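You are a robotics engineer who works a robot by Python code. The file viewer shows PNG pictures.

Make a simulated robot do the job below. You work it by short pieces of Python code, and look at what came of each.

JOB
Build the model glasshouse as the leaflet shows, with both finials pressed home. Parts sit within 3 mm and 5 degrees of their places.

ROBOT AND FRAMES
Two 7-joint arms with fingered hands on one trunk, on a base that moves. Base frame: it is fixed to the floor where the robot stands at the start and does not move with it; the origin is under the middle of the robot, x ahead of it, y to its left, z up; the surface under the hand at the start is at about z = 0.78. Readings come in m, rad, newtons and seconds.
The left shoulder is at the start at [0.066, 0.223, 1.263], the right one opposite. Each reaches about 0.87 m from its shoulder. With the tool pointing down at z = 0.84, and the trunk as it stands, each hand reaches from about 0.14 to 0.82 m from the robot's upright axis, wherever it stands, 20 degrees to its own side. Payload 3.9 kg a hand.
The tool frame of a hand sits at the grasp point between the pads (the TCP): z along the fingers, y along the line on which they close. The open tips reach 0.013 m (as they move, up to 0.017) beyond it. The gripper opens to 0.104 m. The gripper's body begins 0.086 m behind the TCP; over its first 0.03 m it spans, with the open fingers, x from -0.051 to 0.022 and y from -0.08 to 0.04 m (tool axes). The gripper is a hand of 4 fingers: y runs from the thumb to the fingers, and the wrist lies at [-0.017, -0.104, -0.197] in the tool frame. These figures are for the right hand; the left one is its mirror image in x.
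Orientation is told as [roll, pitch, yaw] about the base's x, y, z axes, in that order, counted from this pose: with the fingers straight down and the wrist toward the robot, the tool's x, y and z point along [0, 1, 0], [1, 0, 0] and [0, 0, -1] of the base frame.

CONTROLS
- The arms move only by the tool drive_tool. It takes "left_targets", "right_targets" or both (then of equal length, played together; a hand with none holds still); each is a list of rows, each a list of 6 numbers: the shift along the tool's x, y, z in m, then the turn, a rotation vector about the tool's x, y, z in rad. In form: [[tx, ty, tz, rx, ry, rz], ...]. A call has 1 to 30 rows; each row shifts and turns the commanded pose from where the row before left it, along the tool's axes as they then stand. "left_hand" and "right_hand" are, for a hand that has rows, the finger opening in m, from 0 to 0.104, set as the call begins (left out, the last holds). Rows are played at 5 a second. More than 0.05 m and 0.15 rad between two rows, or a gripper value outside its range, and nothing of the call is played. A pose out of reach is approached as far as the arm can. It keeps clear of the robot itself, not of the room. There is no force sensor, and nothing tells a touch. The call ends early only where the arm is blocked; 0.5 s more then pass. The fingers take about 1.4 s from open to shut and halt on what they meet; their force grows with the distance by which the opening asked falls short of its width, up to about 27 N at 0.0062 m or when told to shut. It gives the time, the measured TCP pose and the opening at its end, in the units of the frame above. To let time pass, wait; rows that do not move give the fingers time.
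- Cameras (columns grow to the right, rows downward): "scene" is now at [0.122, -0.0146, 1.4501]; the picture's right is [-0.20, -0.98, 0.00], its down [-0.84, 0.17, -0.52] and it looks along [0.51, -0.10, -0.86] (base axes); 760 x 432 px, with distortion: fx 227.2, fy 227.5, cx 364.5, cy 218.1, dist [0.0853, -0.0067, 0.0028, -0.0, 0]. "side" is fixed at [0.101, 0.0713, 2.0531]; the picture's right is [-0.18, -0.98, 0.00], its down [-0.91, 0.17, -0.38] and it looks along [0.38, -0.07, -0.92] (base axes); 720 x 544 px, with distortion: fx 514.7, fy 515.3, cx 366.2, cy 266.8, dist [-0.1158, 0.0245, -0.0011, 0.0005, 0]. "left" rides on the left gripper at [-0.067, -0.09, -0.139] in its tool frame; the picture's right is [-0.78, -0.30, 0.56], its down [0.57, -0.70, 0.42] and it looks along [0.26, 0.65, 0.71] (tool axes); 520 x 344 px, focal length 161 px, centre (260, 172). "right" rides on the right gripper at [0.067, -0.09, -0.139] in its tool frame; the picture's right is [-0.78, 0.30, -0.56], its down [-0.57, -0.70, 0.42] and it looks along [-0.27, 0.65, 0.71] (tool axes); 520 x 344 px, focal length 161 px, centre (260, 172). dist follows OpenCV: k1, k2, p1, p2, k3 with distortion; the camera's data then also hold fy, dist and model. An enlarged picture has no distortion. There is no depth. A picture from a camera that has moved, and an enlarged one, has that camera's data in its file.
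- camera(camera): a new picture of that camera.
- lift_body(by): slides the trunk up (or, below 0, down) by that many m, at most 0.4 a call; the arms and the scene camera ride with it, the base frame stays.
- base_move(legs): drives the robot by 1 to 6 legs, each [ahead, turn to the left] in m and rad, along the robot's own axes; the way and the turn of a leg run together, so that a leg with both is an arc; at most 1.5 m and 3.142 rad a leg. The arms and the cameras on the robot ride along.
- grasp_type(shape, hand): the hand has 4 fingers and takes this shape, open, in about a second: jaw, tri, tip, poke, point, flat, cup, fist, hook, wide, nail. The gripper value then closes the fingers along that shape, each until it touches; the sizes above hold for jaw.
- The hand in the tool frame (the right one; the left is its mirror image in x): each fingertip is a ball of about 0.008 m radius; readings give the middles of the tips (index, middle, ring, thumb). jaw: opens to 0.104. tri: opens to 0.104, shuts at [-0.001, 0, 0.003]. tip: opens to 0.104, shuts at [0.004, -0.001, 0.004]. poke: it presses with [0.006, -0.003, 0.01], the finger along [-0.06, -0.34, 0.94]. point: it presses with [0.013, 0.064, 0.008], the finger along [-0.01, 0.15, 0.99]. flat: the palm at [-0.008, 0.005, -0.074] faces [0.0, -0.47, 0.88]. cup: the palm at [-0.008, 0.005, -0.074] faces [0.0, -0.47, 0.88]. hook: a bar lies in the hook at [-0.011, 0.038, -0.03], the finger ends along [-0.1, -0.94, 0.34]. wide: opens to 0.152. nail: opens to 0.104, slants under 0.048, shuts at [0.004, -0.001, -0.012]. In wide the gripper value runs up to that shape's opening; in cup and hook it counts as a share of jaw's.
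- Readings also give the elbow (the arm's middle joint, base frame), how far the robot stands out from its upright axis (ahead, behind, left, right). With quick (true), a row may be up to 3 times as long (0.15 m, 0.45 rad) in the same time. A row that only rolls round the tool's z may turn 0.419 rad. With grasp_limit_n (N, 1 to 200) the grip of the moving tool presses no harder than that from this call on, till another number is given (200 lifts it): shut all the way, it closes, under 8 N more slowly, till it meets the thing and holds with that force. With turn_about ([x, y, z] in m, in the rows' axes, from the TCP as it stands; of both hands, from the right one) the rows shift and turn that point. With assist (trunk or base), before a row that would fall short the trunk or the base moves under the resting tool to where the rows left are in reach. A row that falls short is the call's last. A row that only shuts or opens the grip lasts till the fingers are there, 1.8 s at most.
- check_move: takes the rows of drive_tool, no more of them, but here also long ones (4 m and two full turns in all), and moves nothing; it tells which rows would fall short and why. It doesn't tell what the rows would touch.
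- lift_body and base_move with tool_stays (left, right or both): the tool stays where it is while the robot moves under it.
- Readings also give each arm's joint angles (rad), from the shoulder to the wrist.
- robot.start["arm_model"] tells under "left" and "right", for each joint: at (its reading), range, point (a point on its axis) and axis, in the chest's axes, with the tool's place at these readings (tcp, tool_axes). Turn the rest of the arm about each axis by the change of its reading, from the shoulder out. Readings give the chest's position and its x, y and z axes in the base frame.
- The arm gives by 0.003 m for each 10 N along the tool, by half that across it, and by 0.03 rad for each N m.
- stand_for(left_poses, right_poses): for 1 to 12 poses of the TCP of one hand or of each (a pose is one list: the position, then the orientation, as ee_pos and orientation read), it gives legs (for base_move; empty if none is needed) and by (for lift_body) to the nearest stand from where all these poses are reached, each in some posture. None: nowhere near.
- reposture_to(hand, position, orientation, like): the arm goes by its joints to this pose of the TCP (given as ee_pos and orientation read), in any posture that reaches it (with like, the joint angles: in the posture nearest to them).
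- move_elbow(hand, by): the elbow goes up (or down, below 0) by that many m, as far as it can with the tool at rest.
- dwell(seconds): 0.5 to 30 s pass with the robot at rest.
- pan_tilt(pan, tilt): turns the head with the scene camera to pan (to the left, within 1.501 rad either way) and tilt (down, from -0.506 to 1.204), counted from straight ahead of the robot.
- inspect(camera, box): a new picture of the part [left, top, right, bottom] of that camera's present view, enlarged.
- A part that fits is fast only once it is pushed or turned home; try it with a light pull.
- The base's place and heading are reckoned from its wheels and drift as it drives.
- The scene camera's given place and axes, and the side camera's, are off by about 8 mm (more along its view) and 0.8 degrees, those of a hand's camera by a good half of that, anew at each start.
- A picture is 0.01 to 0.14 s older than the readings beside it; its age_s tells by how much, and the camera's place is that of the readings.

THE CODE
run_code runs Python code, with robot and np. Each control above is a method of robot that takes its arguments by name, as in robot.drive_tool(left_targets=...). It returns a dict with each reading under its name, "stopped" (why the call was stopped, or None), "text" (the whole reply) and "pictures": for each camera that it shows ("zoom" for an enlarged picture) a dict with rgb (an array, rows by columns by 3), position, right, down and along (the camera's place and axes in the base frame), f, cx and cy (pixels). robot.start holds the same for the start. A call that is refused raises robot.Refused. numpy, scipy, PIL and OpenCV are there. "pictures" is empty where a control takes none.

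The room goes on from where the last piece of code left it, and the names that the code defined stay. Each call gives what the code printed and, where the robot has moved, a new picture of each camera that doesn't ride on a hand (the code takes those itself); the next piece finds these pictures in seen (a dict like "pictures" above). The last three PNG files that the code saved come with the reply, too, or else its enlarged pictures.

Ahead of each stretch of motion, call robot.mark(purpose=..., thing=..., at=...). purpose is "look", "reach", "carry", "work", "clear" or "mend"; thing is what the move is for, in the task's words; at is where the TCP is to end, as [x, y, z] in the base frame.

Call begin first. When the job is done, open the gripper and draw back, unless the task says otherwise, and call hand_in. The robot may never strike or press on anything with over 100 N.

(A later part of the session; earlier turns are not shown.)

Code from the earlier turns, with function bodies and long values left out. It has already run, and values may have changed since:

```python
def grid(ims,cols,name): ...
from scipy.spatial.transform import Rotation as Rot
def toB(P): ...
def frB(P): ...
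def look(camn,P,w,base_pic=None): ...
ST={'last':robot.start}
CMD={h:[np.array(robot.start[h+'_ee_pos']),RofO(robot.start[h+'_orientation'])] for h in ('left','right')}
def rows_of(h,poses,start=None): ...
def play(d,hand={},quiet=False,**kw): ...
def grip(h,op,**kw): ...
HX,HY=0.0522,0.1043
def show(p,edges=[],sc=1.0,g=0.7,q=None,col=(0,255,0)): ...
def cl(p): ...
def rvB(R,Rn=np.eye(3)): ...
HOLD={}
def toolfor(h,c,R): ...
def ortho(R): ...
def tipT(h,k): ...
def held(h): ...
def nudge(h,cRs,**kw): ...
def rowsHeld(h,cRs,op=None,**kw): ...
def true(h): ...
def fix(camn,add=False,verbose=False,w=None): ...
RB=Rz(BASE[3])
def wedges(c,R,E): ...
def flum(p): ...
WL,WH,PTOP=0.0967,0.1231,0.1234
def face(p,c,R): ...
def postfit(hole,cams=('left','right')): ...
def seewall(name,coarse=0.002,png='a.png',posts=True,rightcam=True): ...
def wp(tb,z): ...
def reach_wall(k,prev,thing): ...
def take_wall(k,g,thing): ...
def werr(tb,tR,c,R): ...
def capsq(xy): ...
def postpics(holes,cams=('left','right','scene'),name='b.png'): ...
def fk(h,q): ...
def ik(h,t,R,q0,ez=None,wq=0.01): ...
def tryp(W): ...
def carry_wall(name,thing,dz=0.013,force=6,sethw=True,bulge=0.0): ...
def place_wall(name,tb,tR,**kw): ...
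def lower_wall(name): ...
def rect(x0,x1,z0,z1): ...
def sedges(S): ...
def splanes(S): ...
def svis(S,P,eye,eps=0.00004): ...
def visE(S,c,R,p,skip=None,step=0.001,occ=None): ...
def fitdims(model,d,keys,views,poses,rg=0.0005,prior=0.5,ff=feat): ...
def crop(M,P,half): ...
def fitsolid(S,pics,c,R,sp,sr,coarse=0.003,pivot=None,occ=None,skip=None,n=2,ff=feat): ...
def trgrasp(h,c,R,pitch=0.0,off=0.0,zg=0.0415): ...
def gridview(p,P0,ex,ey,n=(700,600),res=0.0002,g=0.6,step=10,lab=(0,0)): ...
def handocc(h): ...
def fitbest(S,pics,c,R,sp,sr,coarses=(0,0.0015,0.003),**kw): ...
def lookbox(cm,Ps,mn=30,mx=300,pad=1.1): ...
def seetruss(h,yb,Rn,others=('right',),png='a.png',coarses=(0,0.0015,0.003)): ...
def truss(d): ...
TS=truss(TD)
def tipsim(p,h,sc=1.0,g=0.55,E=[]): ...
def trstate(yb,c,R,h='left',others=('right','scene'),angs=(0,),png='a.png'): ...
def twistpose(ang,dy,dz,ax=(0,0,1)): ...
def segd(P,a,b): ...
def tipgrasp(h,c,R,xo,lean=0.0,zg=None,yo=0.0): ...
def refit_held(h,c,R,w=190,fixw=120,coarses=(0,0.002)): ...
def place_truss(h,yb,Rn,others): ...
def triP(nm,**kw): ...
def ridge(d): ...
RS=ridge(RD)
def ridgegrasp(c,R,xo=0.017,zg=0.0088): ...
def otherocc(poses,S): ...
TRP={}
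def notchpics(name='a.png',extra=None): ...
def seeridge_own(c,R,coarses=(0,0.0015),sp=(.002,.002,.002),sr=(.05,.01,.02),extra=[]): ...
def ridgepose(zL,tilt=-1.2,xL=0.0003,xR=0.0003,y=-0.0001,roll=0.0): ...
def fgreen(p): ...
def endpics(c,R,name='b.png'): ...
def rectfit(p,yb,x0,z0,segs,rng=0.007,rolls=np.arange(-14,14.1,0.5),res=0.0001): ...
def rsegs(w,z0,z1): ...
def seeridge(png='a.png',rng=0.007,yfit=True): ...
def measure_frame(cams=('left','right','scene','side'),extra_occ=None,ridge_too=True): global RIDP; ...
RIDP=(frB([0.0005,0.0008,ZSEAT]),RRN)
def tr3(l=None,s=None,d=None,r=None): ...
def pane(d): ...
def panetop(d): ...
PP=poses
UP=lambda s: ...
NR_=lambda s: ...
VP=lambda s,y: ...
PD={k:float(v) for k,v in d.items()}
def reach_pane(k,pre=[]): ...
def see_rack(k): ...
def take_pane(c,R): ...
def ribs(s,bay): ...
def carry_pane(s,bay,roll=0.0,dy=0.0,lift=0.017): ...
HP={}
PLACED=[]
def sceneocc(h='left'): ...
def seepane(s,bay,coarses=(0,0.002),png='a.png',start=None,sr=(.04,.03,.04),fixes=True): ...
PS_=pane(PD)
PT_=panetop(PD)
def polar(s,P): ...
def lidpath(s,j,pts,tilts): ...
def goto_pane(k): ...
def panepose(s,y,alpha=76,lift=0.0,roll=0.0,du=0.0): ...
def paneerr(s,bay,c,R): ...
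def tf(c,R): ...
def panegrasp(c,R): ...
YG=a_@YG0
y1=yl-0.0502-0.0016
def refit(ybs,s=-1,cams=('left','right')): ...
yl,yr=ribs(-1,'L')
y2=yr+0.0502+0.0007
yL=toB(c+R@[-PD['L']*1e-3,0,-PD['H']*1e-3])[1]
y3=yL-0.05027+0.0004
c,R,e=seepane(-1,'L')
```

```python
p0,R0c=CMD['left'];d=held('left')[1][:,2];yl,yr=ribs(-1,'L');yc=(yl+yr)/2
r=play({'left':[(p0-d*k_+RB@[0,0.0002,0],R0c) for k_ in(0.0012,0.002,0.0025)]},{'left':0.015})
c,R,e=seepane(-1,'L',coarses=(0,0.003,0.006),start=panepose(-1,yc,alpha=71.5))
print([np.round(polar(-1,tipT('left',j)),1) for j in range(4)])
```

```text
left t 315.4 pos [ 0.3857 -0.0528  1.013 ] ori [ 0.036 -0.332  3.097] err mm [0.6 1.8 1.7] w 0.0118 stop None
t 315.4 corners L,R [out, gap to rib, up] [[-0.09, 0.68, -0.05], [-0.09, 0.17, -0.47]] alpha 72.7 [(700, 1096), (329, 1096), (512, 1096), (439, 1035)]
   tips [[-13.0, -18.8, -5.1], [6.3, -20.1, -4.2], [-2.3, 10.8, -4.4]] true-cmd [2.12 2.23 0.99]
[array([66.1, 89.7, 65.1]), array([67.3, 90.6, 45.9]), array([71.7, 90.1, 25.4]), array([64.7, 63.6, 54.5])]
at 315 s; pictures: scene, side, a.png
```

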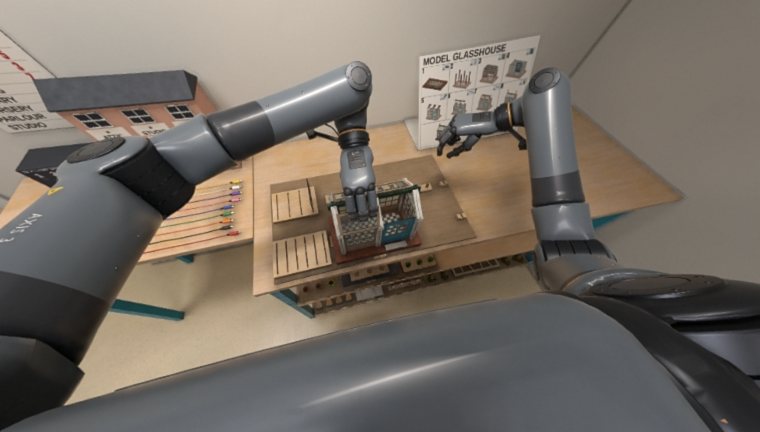

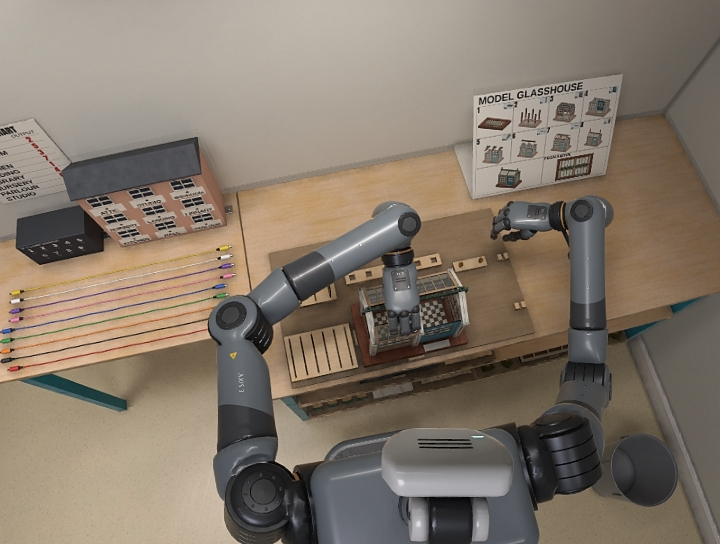

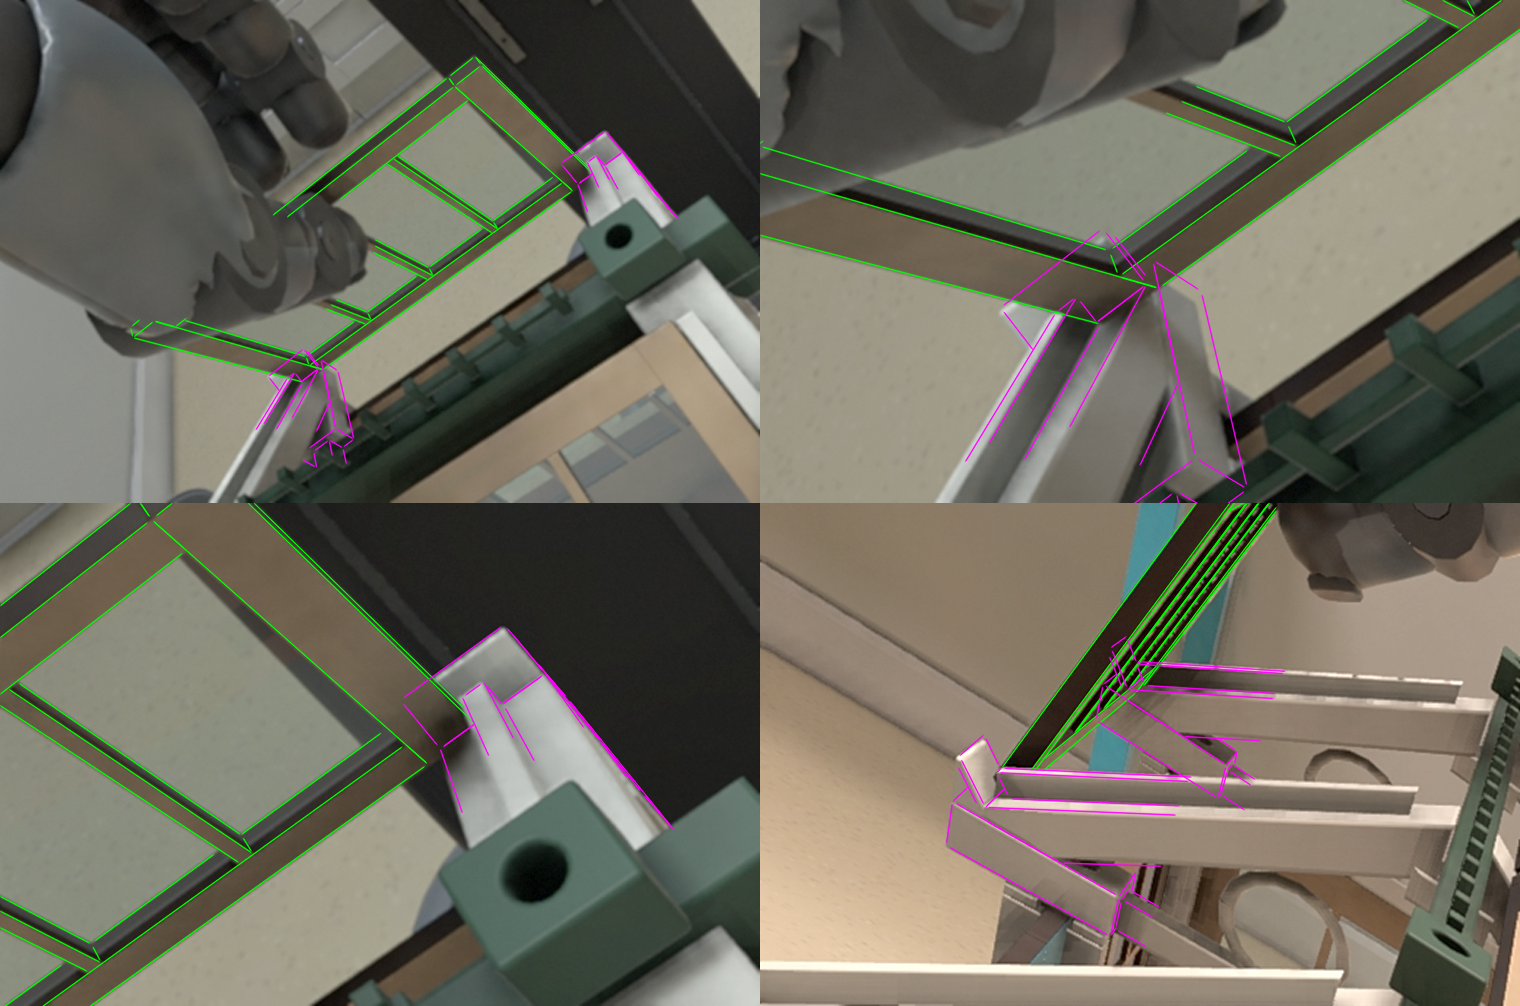

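```python
pts=[(64.8,61.5),(64.6,58.5),(64.5,55),(65,51),(66.5,48),(69,46.7),(71,46),(73,46.9),(75,48),(77.5,49.6),(81,52)]
tl=[-.27,-.19,-.10,-.02,.05,.08,.08,.08,.08,.08,.08]
ps,cur=lidpath(-1,3,pts,tl);print(cur)
rr=robot.check_move(left_targets=rows_of('left',ps));print(rr['text'][:260])
if 'every row' in rr['text']:
    r=play({'left':ps})
    c,R,e=seepane(-1,'L',coarses=(0,.002,.004),start=panepose(-1,yc,35),sr=(.02,.02,.02))
    print([np.round(polar(-1,tipT('left',j)),1) for j in range(4)])
```

```text
-0.33487413638202873
every row is in reach
left fingertips at the last pose, as now bent (base frame): [[0.391, -0.044, 1.007], [0.39, -0.063, 1.007], [0.389, -0.082, 1.011], [0.421, -0.054, 1.01]]
left t 318.0 pos [ 0.4044 -0.0525  1.0117] ori [0.    0.078 3.098] err mm [0.1 1.3 0.7] w 0.0138 stop None
t 318.0 corners L,R [out, gap to rib, up] [[-0.1, 0.34, 0.49], [0.0, 0.51, 0.26]] alpha 34.6 [(615, 1090), (218, 1090), (388, 1090), (681, 1229)]
   tips [[-12.2, -37.5, -18.4], [7.2, -39.1, -18.0], [-1.0, -22.9, 8.6]] true-cmd [1.15 2.25 0.93]
[array([62.5, 72.9, 64.9]), array([63.8, 73.9, 45.4]), array([66.2, 77. , 26.6]), array([79.8, 52.2, 53.6])]
at 318 s; pictures: scene, side, a.png
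```

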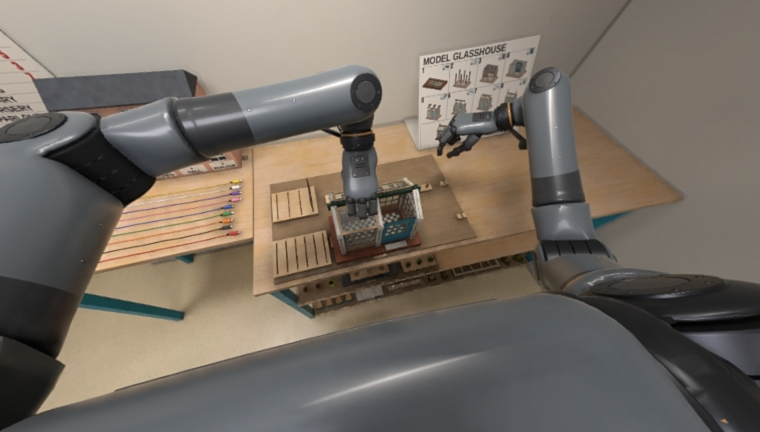

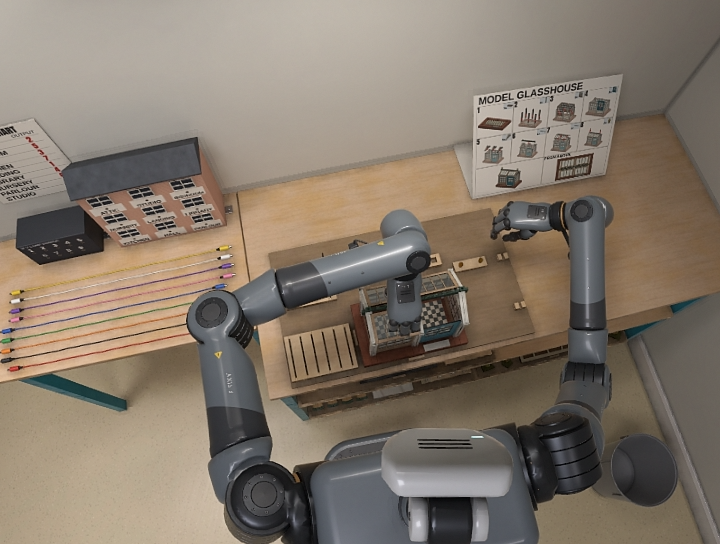

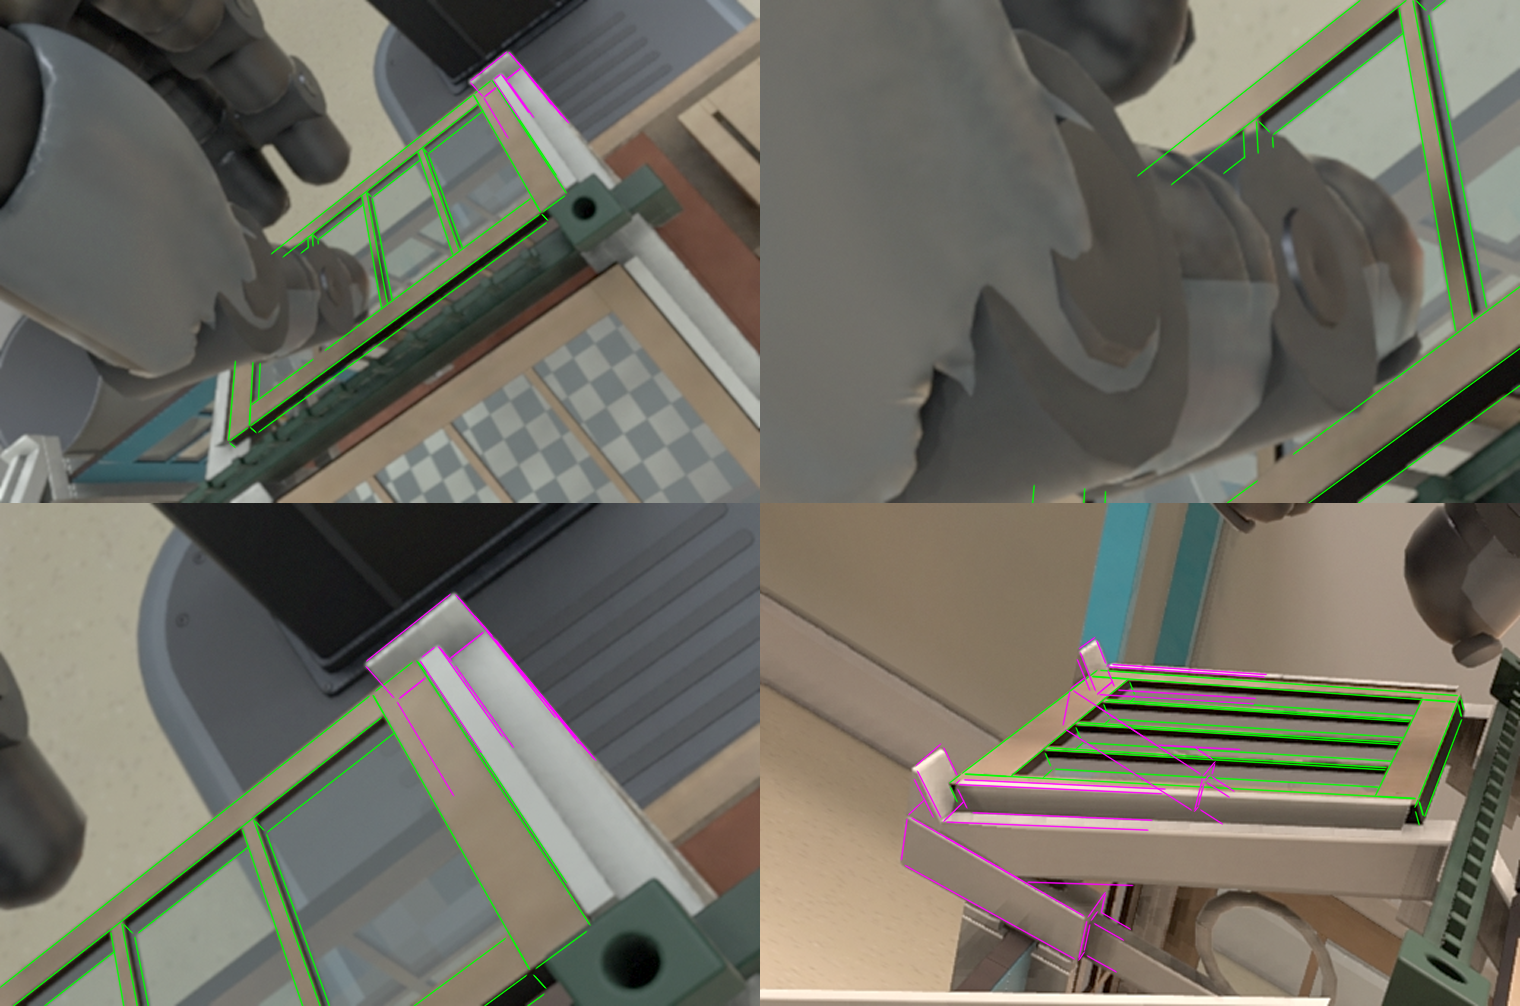

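```python
PLACED.append((c,R));HP['R']=ortho(np.array([[0.997,-0.081,0.03],[-0.083,-0.99,0.11],[0.02,-0.11,-0.993]]))
TRP[0]=(frB([0.0003,0.0005,PTOP+0.0008]),RB.copy()) if abs(rvB(TRP[0][1])).max()>0.012 else TRP[0]
# check the last rack pane from the fixed cameras first
fix('scene');fix('side');c3,R3=PP[3]
P_=[look('side',c3-[0,0,.02],80),look('scene',c3-[0,0,.02],60)]
c3n,R3n,sd,inl=fitbest(PT_,P_,c3,R3,(.001,.004,.0007),(.05,.005,.01),coarses=(0,0.003,0.006));print(toB(c3)*1e3,toB(c3n)*1e3,np.degrees(rvB(R3n)),inl)
grid([show(p,wedges(c3n,R3n,visE(PT_,c3n,R3n,p)),1.0,q=cl(p)) for p in P_],2,'a.png')
```

```text
[163.8218 176.5164  49.6688] [163.7853 173.6233  50.0959] [2.4374 0.038  0.1015] [(60, 788), (515, 782)]
at 318 s; pictures: a.png
```

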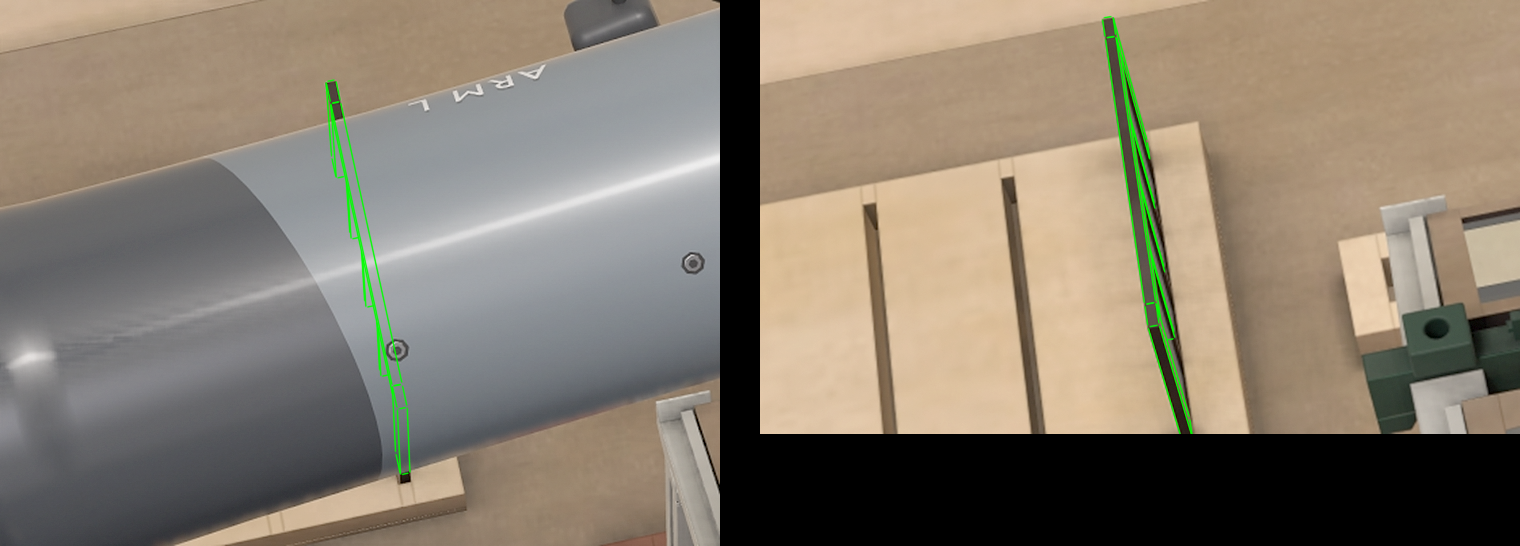

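```python
PP[3]=(c3n,R3n)
p=true('left')[0];g=panegrasp(*PP[3]);Rc=true('left')[1]
Rm=Rc@Rot.from_rotvec(Rot.from_matrix(Rc.T@YG).as_rotvec()*0.85).as_matrix();zt=frB([0,0,0.236])[2]
cP,RP=reach_pane(3,[(np.r_[p[:2],zt],None),(np.r_[g[:2]+[-0.012,-0.01],zt-0.012],Rm)])
measure_frame()
for s_ in(1,-1):
    for b_ in'LR': print(s_,b_,np.round(np.array(ribs(s_,b_))*1e3,2),np.round(-np.diff(ribs(s_,b_))*1e3,2))
```

```text
left t 321.9 pos [0.5916 0.0713 0.8869] ori [ 0.    -0.052 -1.609] err mm [0.9 0.7 1.9] w 0.011 stop None
pane [164.2343 174.2858  50.6681] was [163.7853 173.6233  50.0959] [(608, 810)]
tips [[-12.0, -13.5, 21.2], [6.9, -16.0, 21.5], [26.9, -16.9, 25.6], [-2.4, 11.4, 20.5]]
truss [ 0.2   0.27 -1.84] [-0.17  0.04  0.04] rib y at near/far eave, apex [0.27 0.35 0.42] [(113, 1220), (423, 1065), (540, 1036), (515, 1095)]
truss [0.11 0.35 0.54] [-0.2  -0.08 -0.08] rib y at near/far eave, apex [0.48 0.31 0.52] [(103, 800), (390, 1126), (300, 1186), (529, 1200)]
truss [0.02 0.28 0.53] [-0.03 -0.23 -0.51] rib y at near/far eave, apex [ 0.82 -0.25  0.31] [(134, 842), (619, 1349), (659, 1232), (813, 1250)]
ridge [ 0.35  0.36 -0.25] [-0.15 -0.56 -0.09] [(149, 819), (231, 819), (366, 846), (297, 846), (0, 749), (110, 752)]
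1 L [103.55   1.81] [101.73]
1 R [  -1.19 -103.44] [102.26]
-1 L [103.46   1.98] [101.49]
-1 R [  -1.02 -102.37] [101.35]
at 322 s; pictures: scene, side, a.png
```

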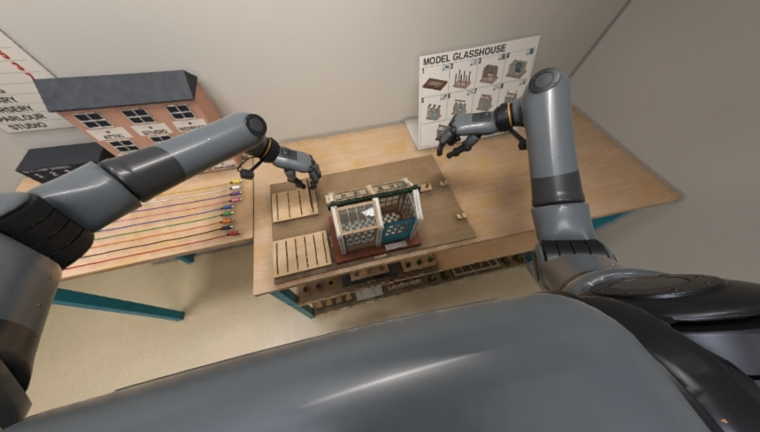

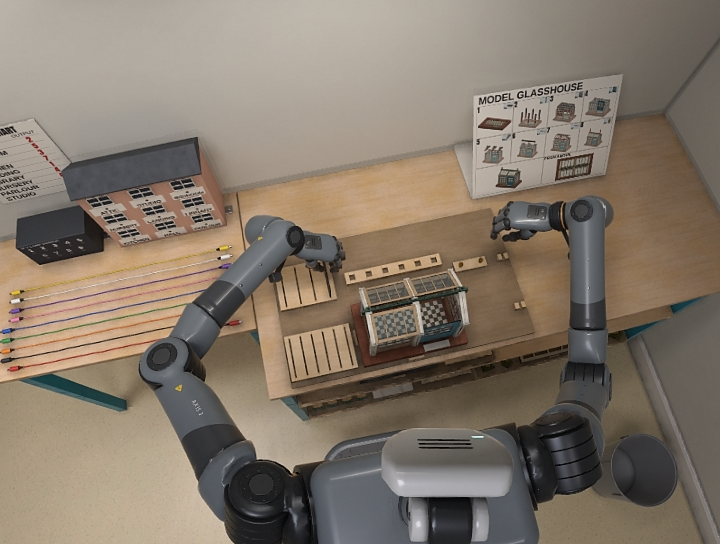

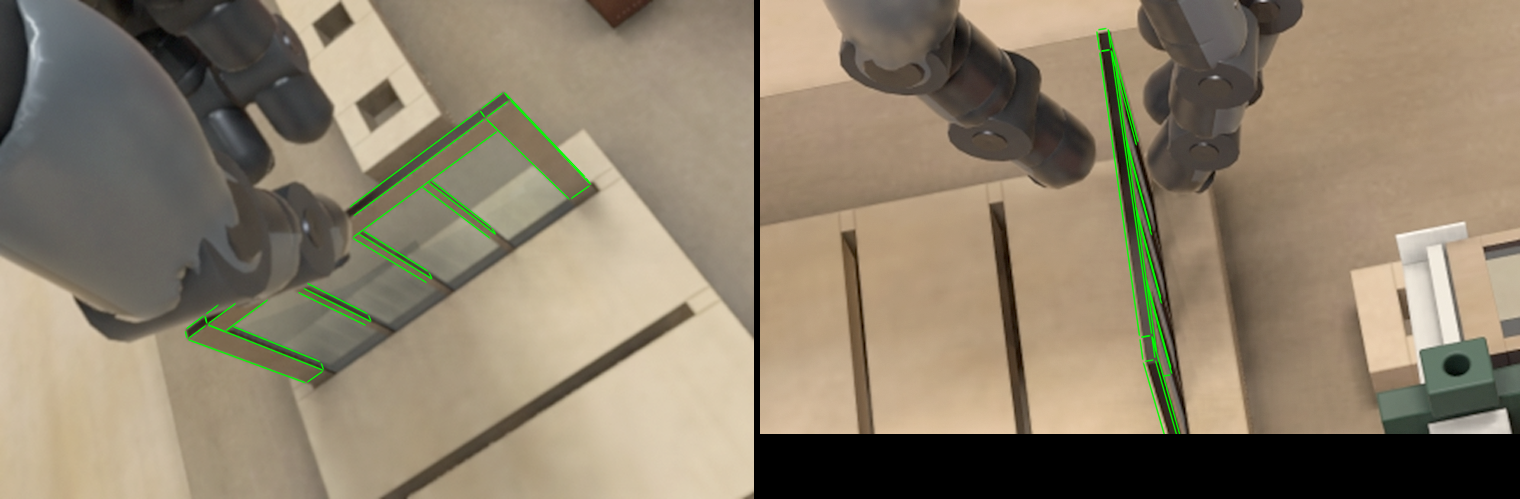

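```python
b_=toB(TRP[HY][0]);TRP[HY]=(frB([b_[0],b_[1],PTOP+0.00055]),TRP[HY][1])
_grip=grip
def grip(h,op,n=3,**kw): return play({h:[tuple(CMD[h])]*n},{h:op},**kw)
r=take_pane(cP,RP)
ps,C,ok,tend=carry_pane(-1,'R',roll=3.0,dy=-0.0012)
print(ok,tend);print(C)
```

```text
left t 324.3 pos [0.592  0.0739 0.8601] ori [ 0.001 -0.052 -1.611] err mm [0.6 2.4 1.2] w 0.0003 stop None
[[-0.0068, 0.007, 0.0046], [0.0111, 0.0063, 0.0053], [0.0296, 0.0039, 0.0004], [0.0002, -0.0086, 0.0034]]
in rack [164.1304 173.3917  47.8314] [ 3.5925  0.0295 -0.1923] [(374, 630)] hold [ 2.5399 -0.9788  0.6376] tips [[-9.9, -7.6, -3.1], [7.9, -8.4, -3.7], [26.6, -6.9, 1.0], [-1.7, 7.4, -3.6]]
22 every row is in reach
left fingertips at
True [ 0.3922 -0.157   1.0141]
[[ 112.  175.  -14.  212.  176.  -17.]
 [ 112.  175.    1.  212.  176.   -1.]
 [ 112.  175.   32.  212.  176.   30.]
 [ 110.  174.   71.  210.  174.   68.]
 [ 103.  168.  109.  202.  162.  105.]
 [  95.  162.  146.  194.  150.  142.]
 [  87.  156.  183.  186.  139.  179.]
 [  78.  149.  214.  175.  125.  210.]
 [  64.  137.  216.  157.  102.  211.]
 [  49.  125.  216.  138.   79.  211.]
 [  35.  113.  217.  118.   57.  211.]
 [  22.  100.  217.   98.   35.  211.]
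 [   8.   87.  216.   76.   14.  212.]
 [  -5.   74.  216.   55.   -6.  212.]
 [ -17.   61.  216.   32.  -26.  213.]
 [ -30.   47.  215.   10.  -45.  214.]
 [ -42.   32.  215.  -13.  -64.  215.]
 [ -54.   17.  214.  -36.  -81.  217.]
 [ -65.    2.  214.  -59.  -98.  218.]
 [ -68.   -4.  190.  -66. -104.  196.]
 [ -65.   -5.  165.  -64. -104.  170.]
 [ -64.   -5.  152.  -62. -104.  157.]]
at 324 s; pictures: scene, side, 4309_zoom.png, 4311_zoom.png, 4313_zoom.png
```

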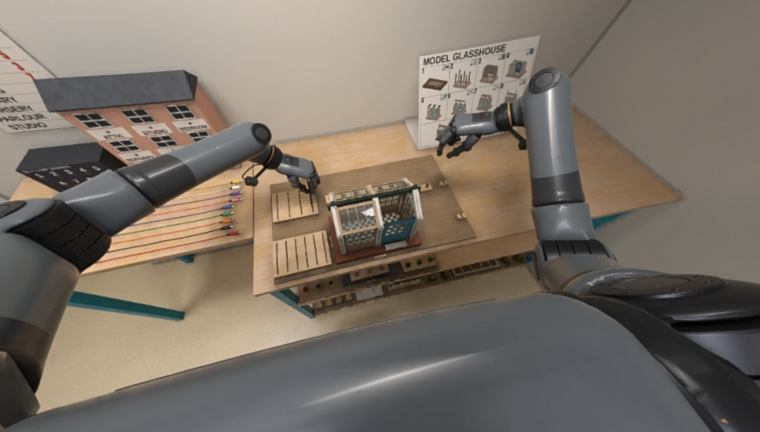

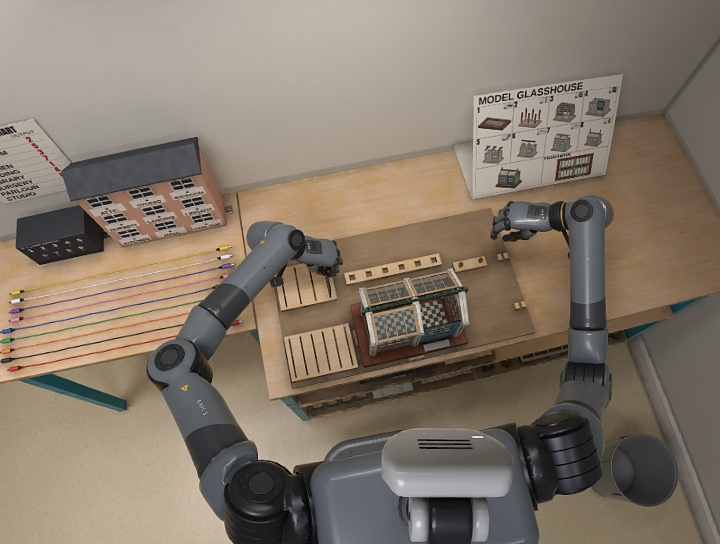

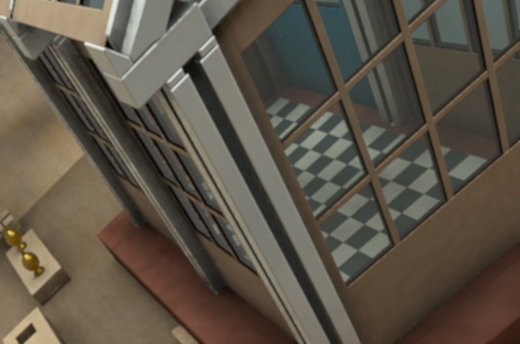

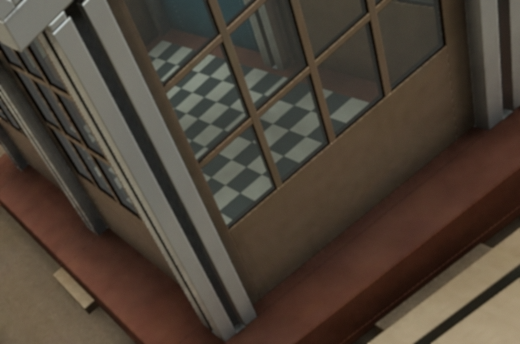

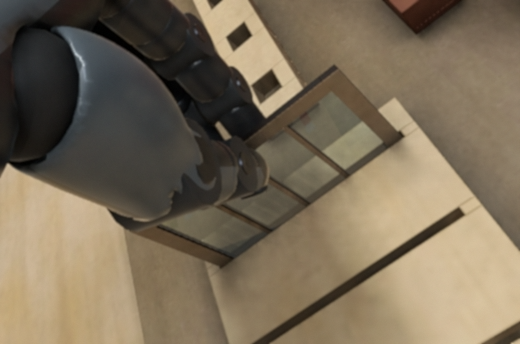

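```python
HOLD['left']=(np.array([0.0027,-0.0005,0.001]),HOLD['left'][1])
ps,C,ok,tend=carry_pane(-1,'R',roll=-3.0,dy=0.001,lift=0.015)
p0,R0c=CMD['left']
ps=[(p0+[0,0,0.003],R0c),(p0+[0,0,0.010],R0c)]+ps[1:]
print(C[-8:])
if ok:
    robot.mark(purpose='carry',thing='roof pane',at=tend.tolist())
    r=play({'left':ps})
    c,R,e=seepane(-1,'R',coarses=(0,0.003,0.006))
    print(HOLD['left'][0]*1e3,np.round(HOLD['left'][1],3),r['left_joint angles'])
```

```text
22 every row is in reach
left fingertips at
[[ -18.   61.  219.   30.  -26.  209.]
 [ -30.   48.  219.    7.  -45.  210.]
 [ -42.   33.  219.  -15.  -63.  211.]
 [ -53.   19.  219.  -38.  -80.  211.]
 [ -65.    4.  218.  -61.  -96.  212.]
 [ -67.   -2.  194.  -67. -102.  189.]
 [ -64.   -3.  168.  -65. -102.  163.]
 [ -63.   -3.  155.  -64. -102.  150.]]
left t 329.3 pos [ 0.3938 -0.1597  1.0308] ori [-0.003 -0.356  3.109] err mm [0.9 1.4 0.5] w 0.0003 stop None
scene 23 fix mm/mrad [ 0.  -0.   0.  -0.1  0.1  0.6] rms 0.37
t 329.3 corners L,R [out, gap to rib, up] [[2.85, 0.88, 21.23], [-5.13, 0.39, 15.75]] alpha 73.3 [(362, 1156), (202, 1156), (184, 1156), (298, 528)]
   tips [[-11.3, -8.4, -4.9], [8.3, -8.8, -5.7], [-1.1, 7.0, -5.1]] true-cmd [2.36 1.99 0.03]
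[ 2.4716 -1.5378 -1.1907] [[ 0.987 -0.163  0.004]
 [-0.163 -0.984  0.068]
 [-0.007 -0.068 -0.998]] [1.553, -0.072, -1.236, 0.761, 2.367, -1.955, -1.894]
at 329 s; pictures: scene, side, a.png
```

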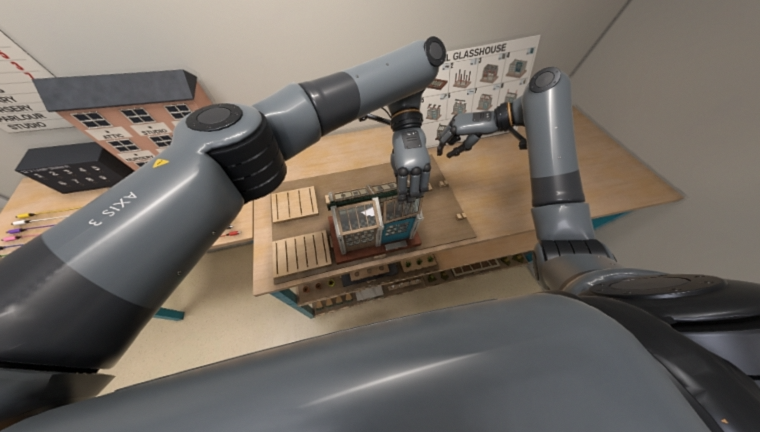

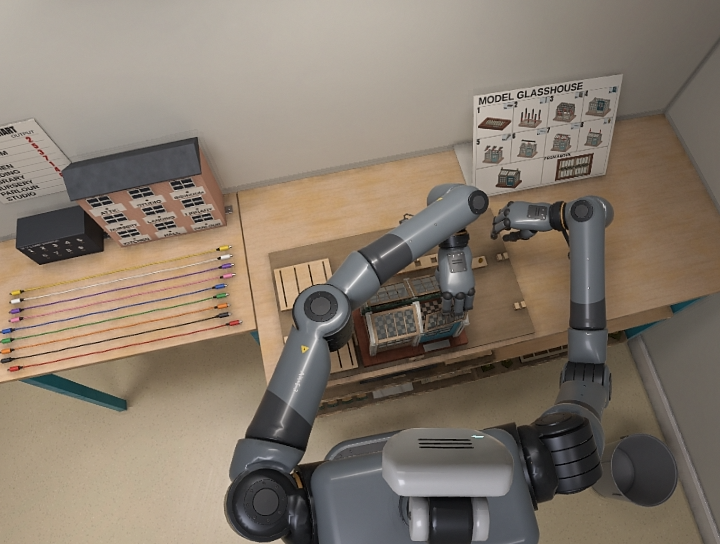

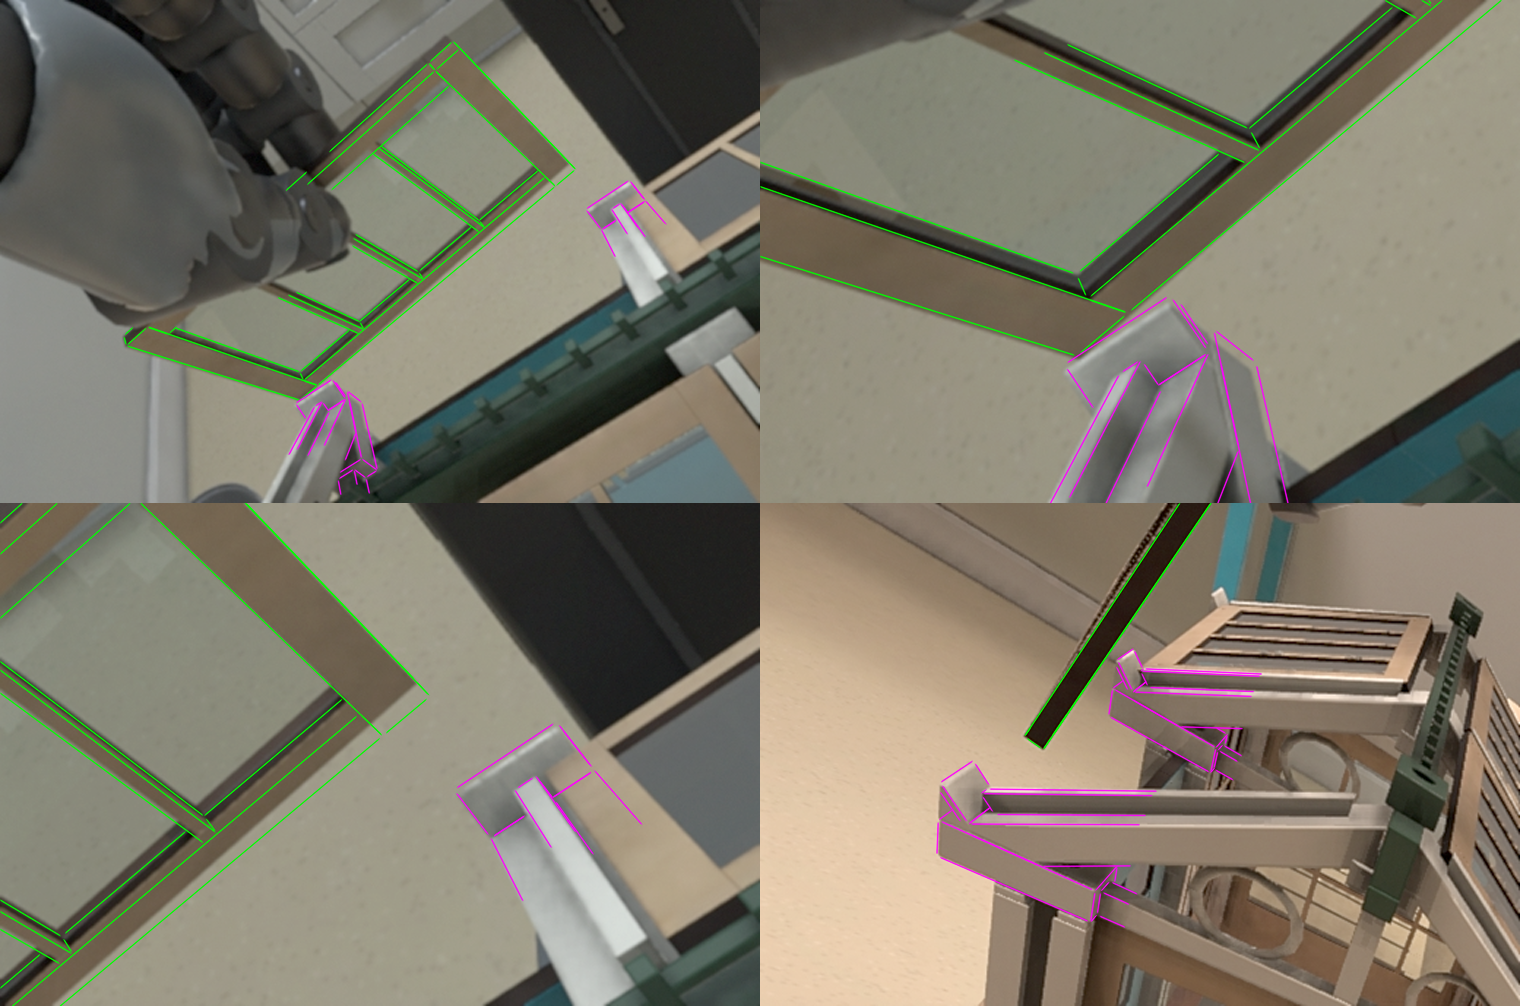

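```python
oc=sceneocc();best=None;P_=ST['pics']
for a in(1,2,3,4.5):
  for sg in(1,-1):
    Q=Rot.from_rotvec(R[:,2]*np.radians(a*sg)).as_matrix();pv=c+R@[0.04,0,0]
    o=fitsolid(PS_,P_,pv+Q@(c-pv),Q@R,(.001,.001,.001),(.03,.03,.03),coarse=0.001,occ=oc,pivot=(0,0,-0.004));sc=sum(i[0] for i in o[3]);print(a*sg,sc)
    if best is None or sc>best[0]: best=(sc,o)
c,R,e=seepane(-1,'R',start=best[1][:2],fixes=False);print(HOLD['left'][0]*1e3,np.round(HOLD['left'][1],3))
```

```text
1 1960
-1 1827
2 1960
-2 1199
3 1961
-3 1169
4.5 1958
-4.5 1738
t 329.3 corners L,R [out, gap to rib, up] [[5.23, 1.29, 21.74], [-5.26, 0.28, 15.34]] alpha 73.6 [(890, 1139), (360, 1139), (555, 1139), (263, 869)]
   tips [[-11.7, -6.6, -4.6], [7.8, -7.6, -5.3], [-1.2, 8.5, -4.9]] true-cmd [2.36 1.99 0.03]
[ 2.9929 -0.1876 -0.836 ] [[ 0.982 -0.19   0.007]
 [-0.19  -0.979  0.073]
 [-0.007 -0.073 -0.997]]
at 329 s; pictures: a.png
```

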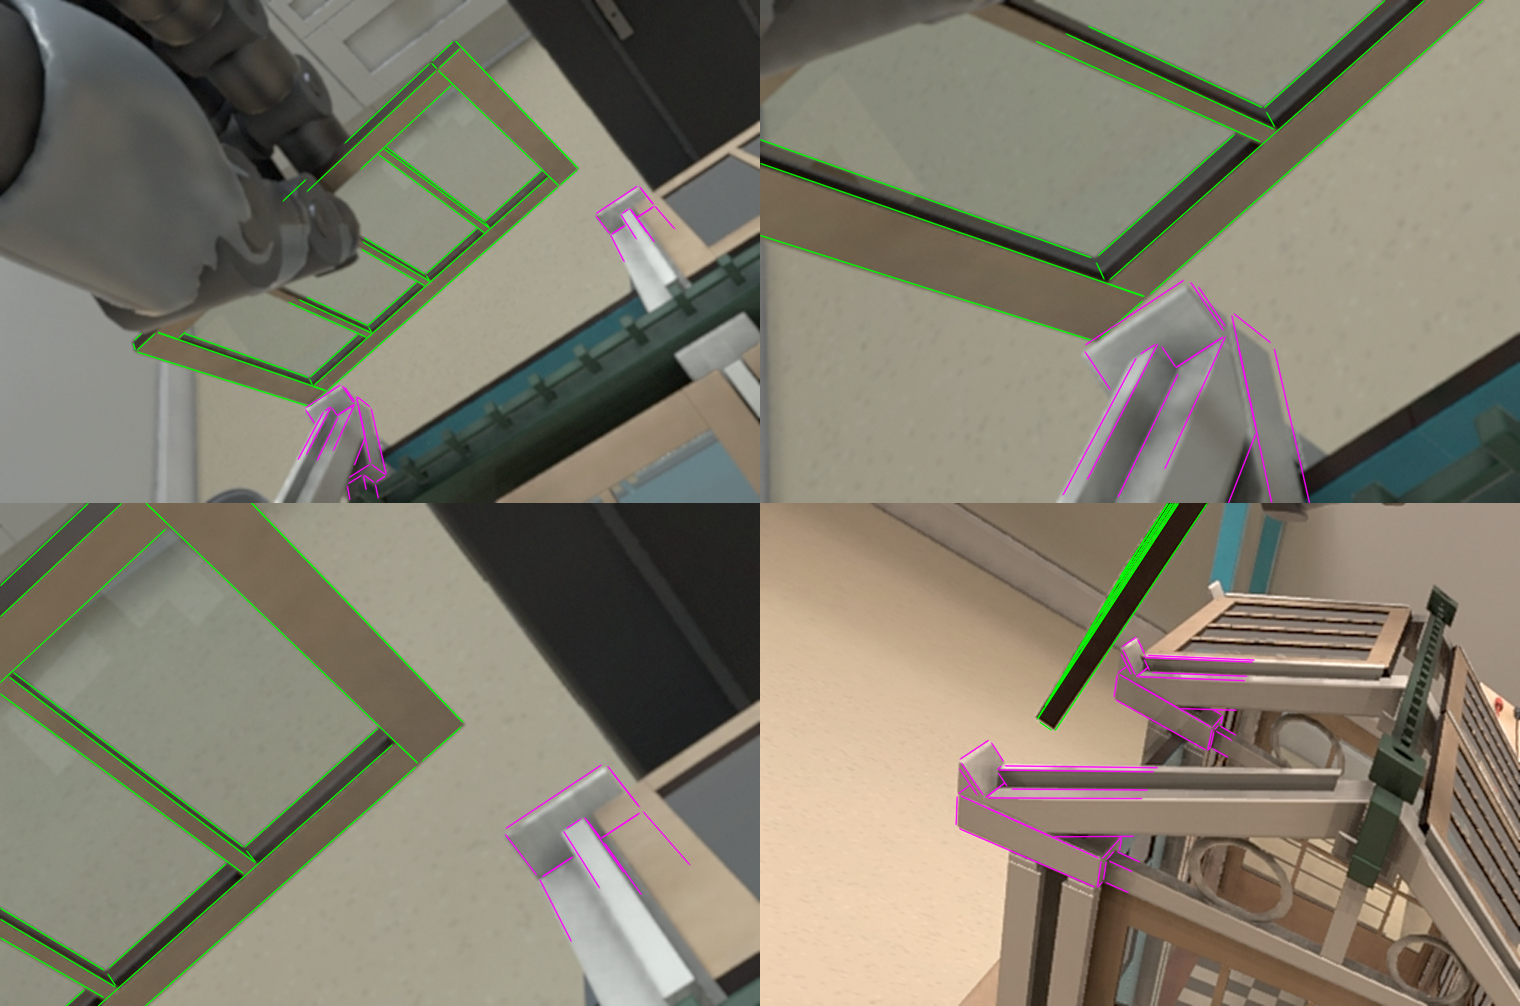

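```python
print([j['range'] for j in robot.start['arm_model']['left']['joints']] if 'joints' in robot.start['arm_model']['left'] else robot.start['arm_model']['left'].keys())
refit((0,-HY));yl,yr=ribs(-1,'R');yc=(yl+yr)/2;y1=yr+0.0502+0.0013;print(yl,yr)
T_=[panepose(-1,y1+0.0003,alpha=77,lift=0.011,roll=-3.0),panepose(-1,y1,alpha=77,lift=0.0065,roll=-3.0)]
W=[toolfor('left',*x) for x in T_+[panepose(-1,yc,alpha=77,lift=0.0,roll=0.0)]];Q=Rot.from_rotvec(RB[:,1]*-1*0.41).as_matrix();W.append((W[-1][0]+RB@[0.02,0,-0.003],Q@W[-1][1]))
rr=robot.check_move(left_targets=rows_of('left',W));print(rr['text'][:300])
if 'every row' in rr['text']:
    r=nudge('left',T_,v=0.008,w=0.05,rad=0.002)
    c,R,e=seepane(-1,'R');print(r['left_joint angles'])
```

```text
dict_keys(['at', 'range', 'point', 'axis', 'slides', 'tcp', 'tool_axes'])
truss [-0.    0.36  0.56] [-0.03 -0.01  0.  ] rib y at near/far eave, apex [0.36 0.37 0.38] [(295, 841), (342, 1126), (411, 1181), (325, 1200)]
truss [0.19 0.22 0.63] [-0.09  0.03 -0.52] rib y at near/far eave, apex [ 0.79 -0.31  0.3 ] [(212, 1251), (315, 1351), (301, 715), (126, 738)]
-0.0011382049114366558 -0.10240491545773803
every row is in reach
left fingertips at the last pose, as now bent (base frame): [[0.406, -0.146, 1.006], [0.406, -0.164, 1.005], [0.406, -0.184, 1.01], [0.421, -0.156, 1.009]]
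left t 330.9 pos [ 0.3916 -0.1617  1.0231] ori [ 0.004 -0.3    2.982] err mm [ 1.6 -0.3  1.4] w 0.0003 stop None
scene 24 fix mm/mrad [ 0.  -0.   0.  -0.1 -0.2  0.1] rms 0.3
t 330.9 corners L,R [out, gap to rib, up] [[-0.5, -0.28, 12.38], [0.92, 1.13, 7.51]] alpha 76.7 [(628, 1134), (338, 1134), (444, 1134), (429, 992)]
   tips [[-11.7, -6.5, -4.3], [7.8, -7.5, -5.0], [-1.2, 8.6, -4.5]] true-cmd [2.11 1.93 1.14]
[1.566, -0.106, -1.25, 0.773, 2.297, -1.984, -1.976]
at 331 s; pictures: scene, side, a.png
```

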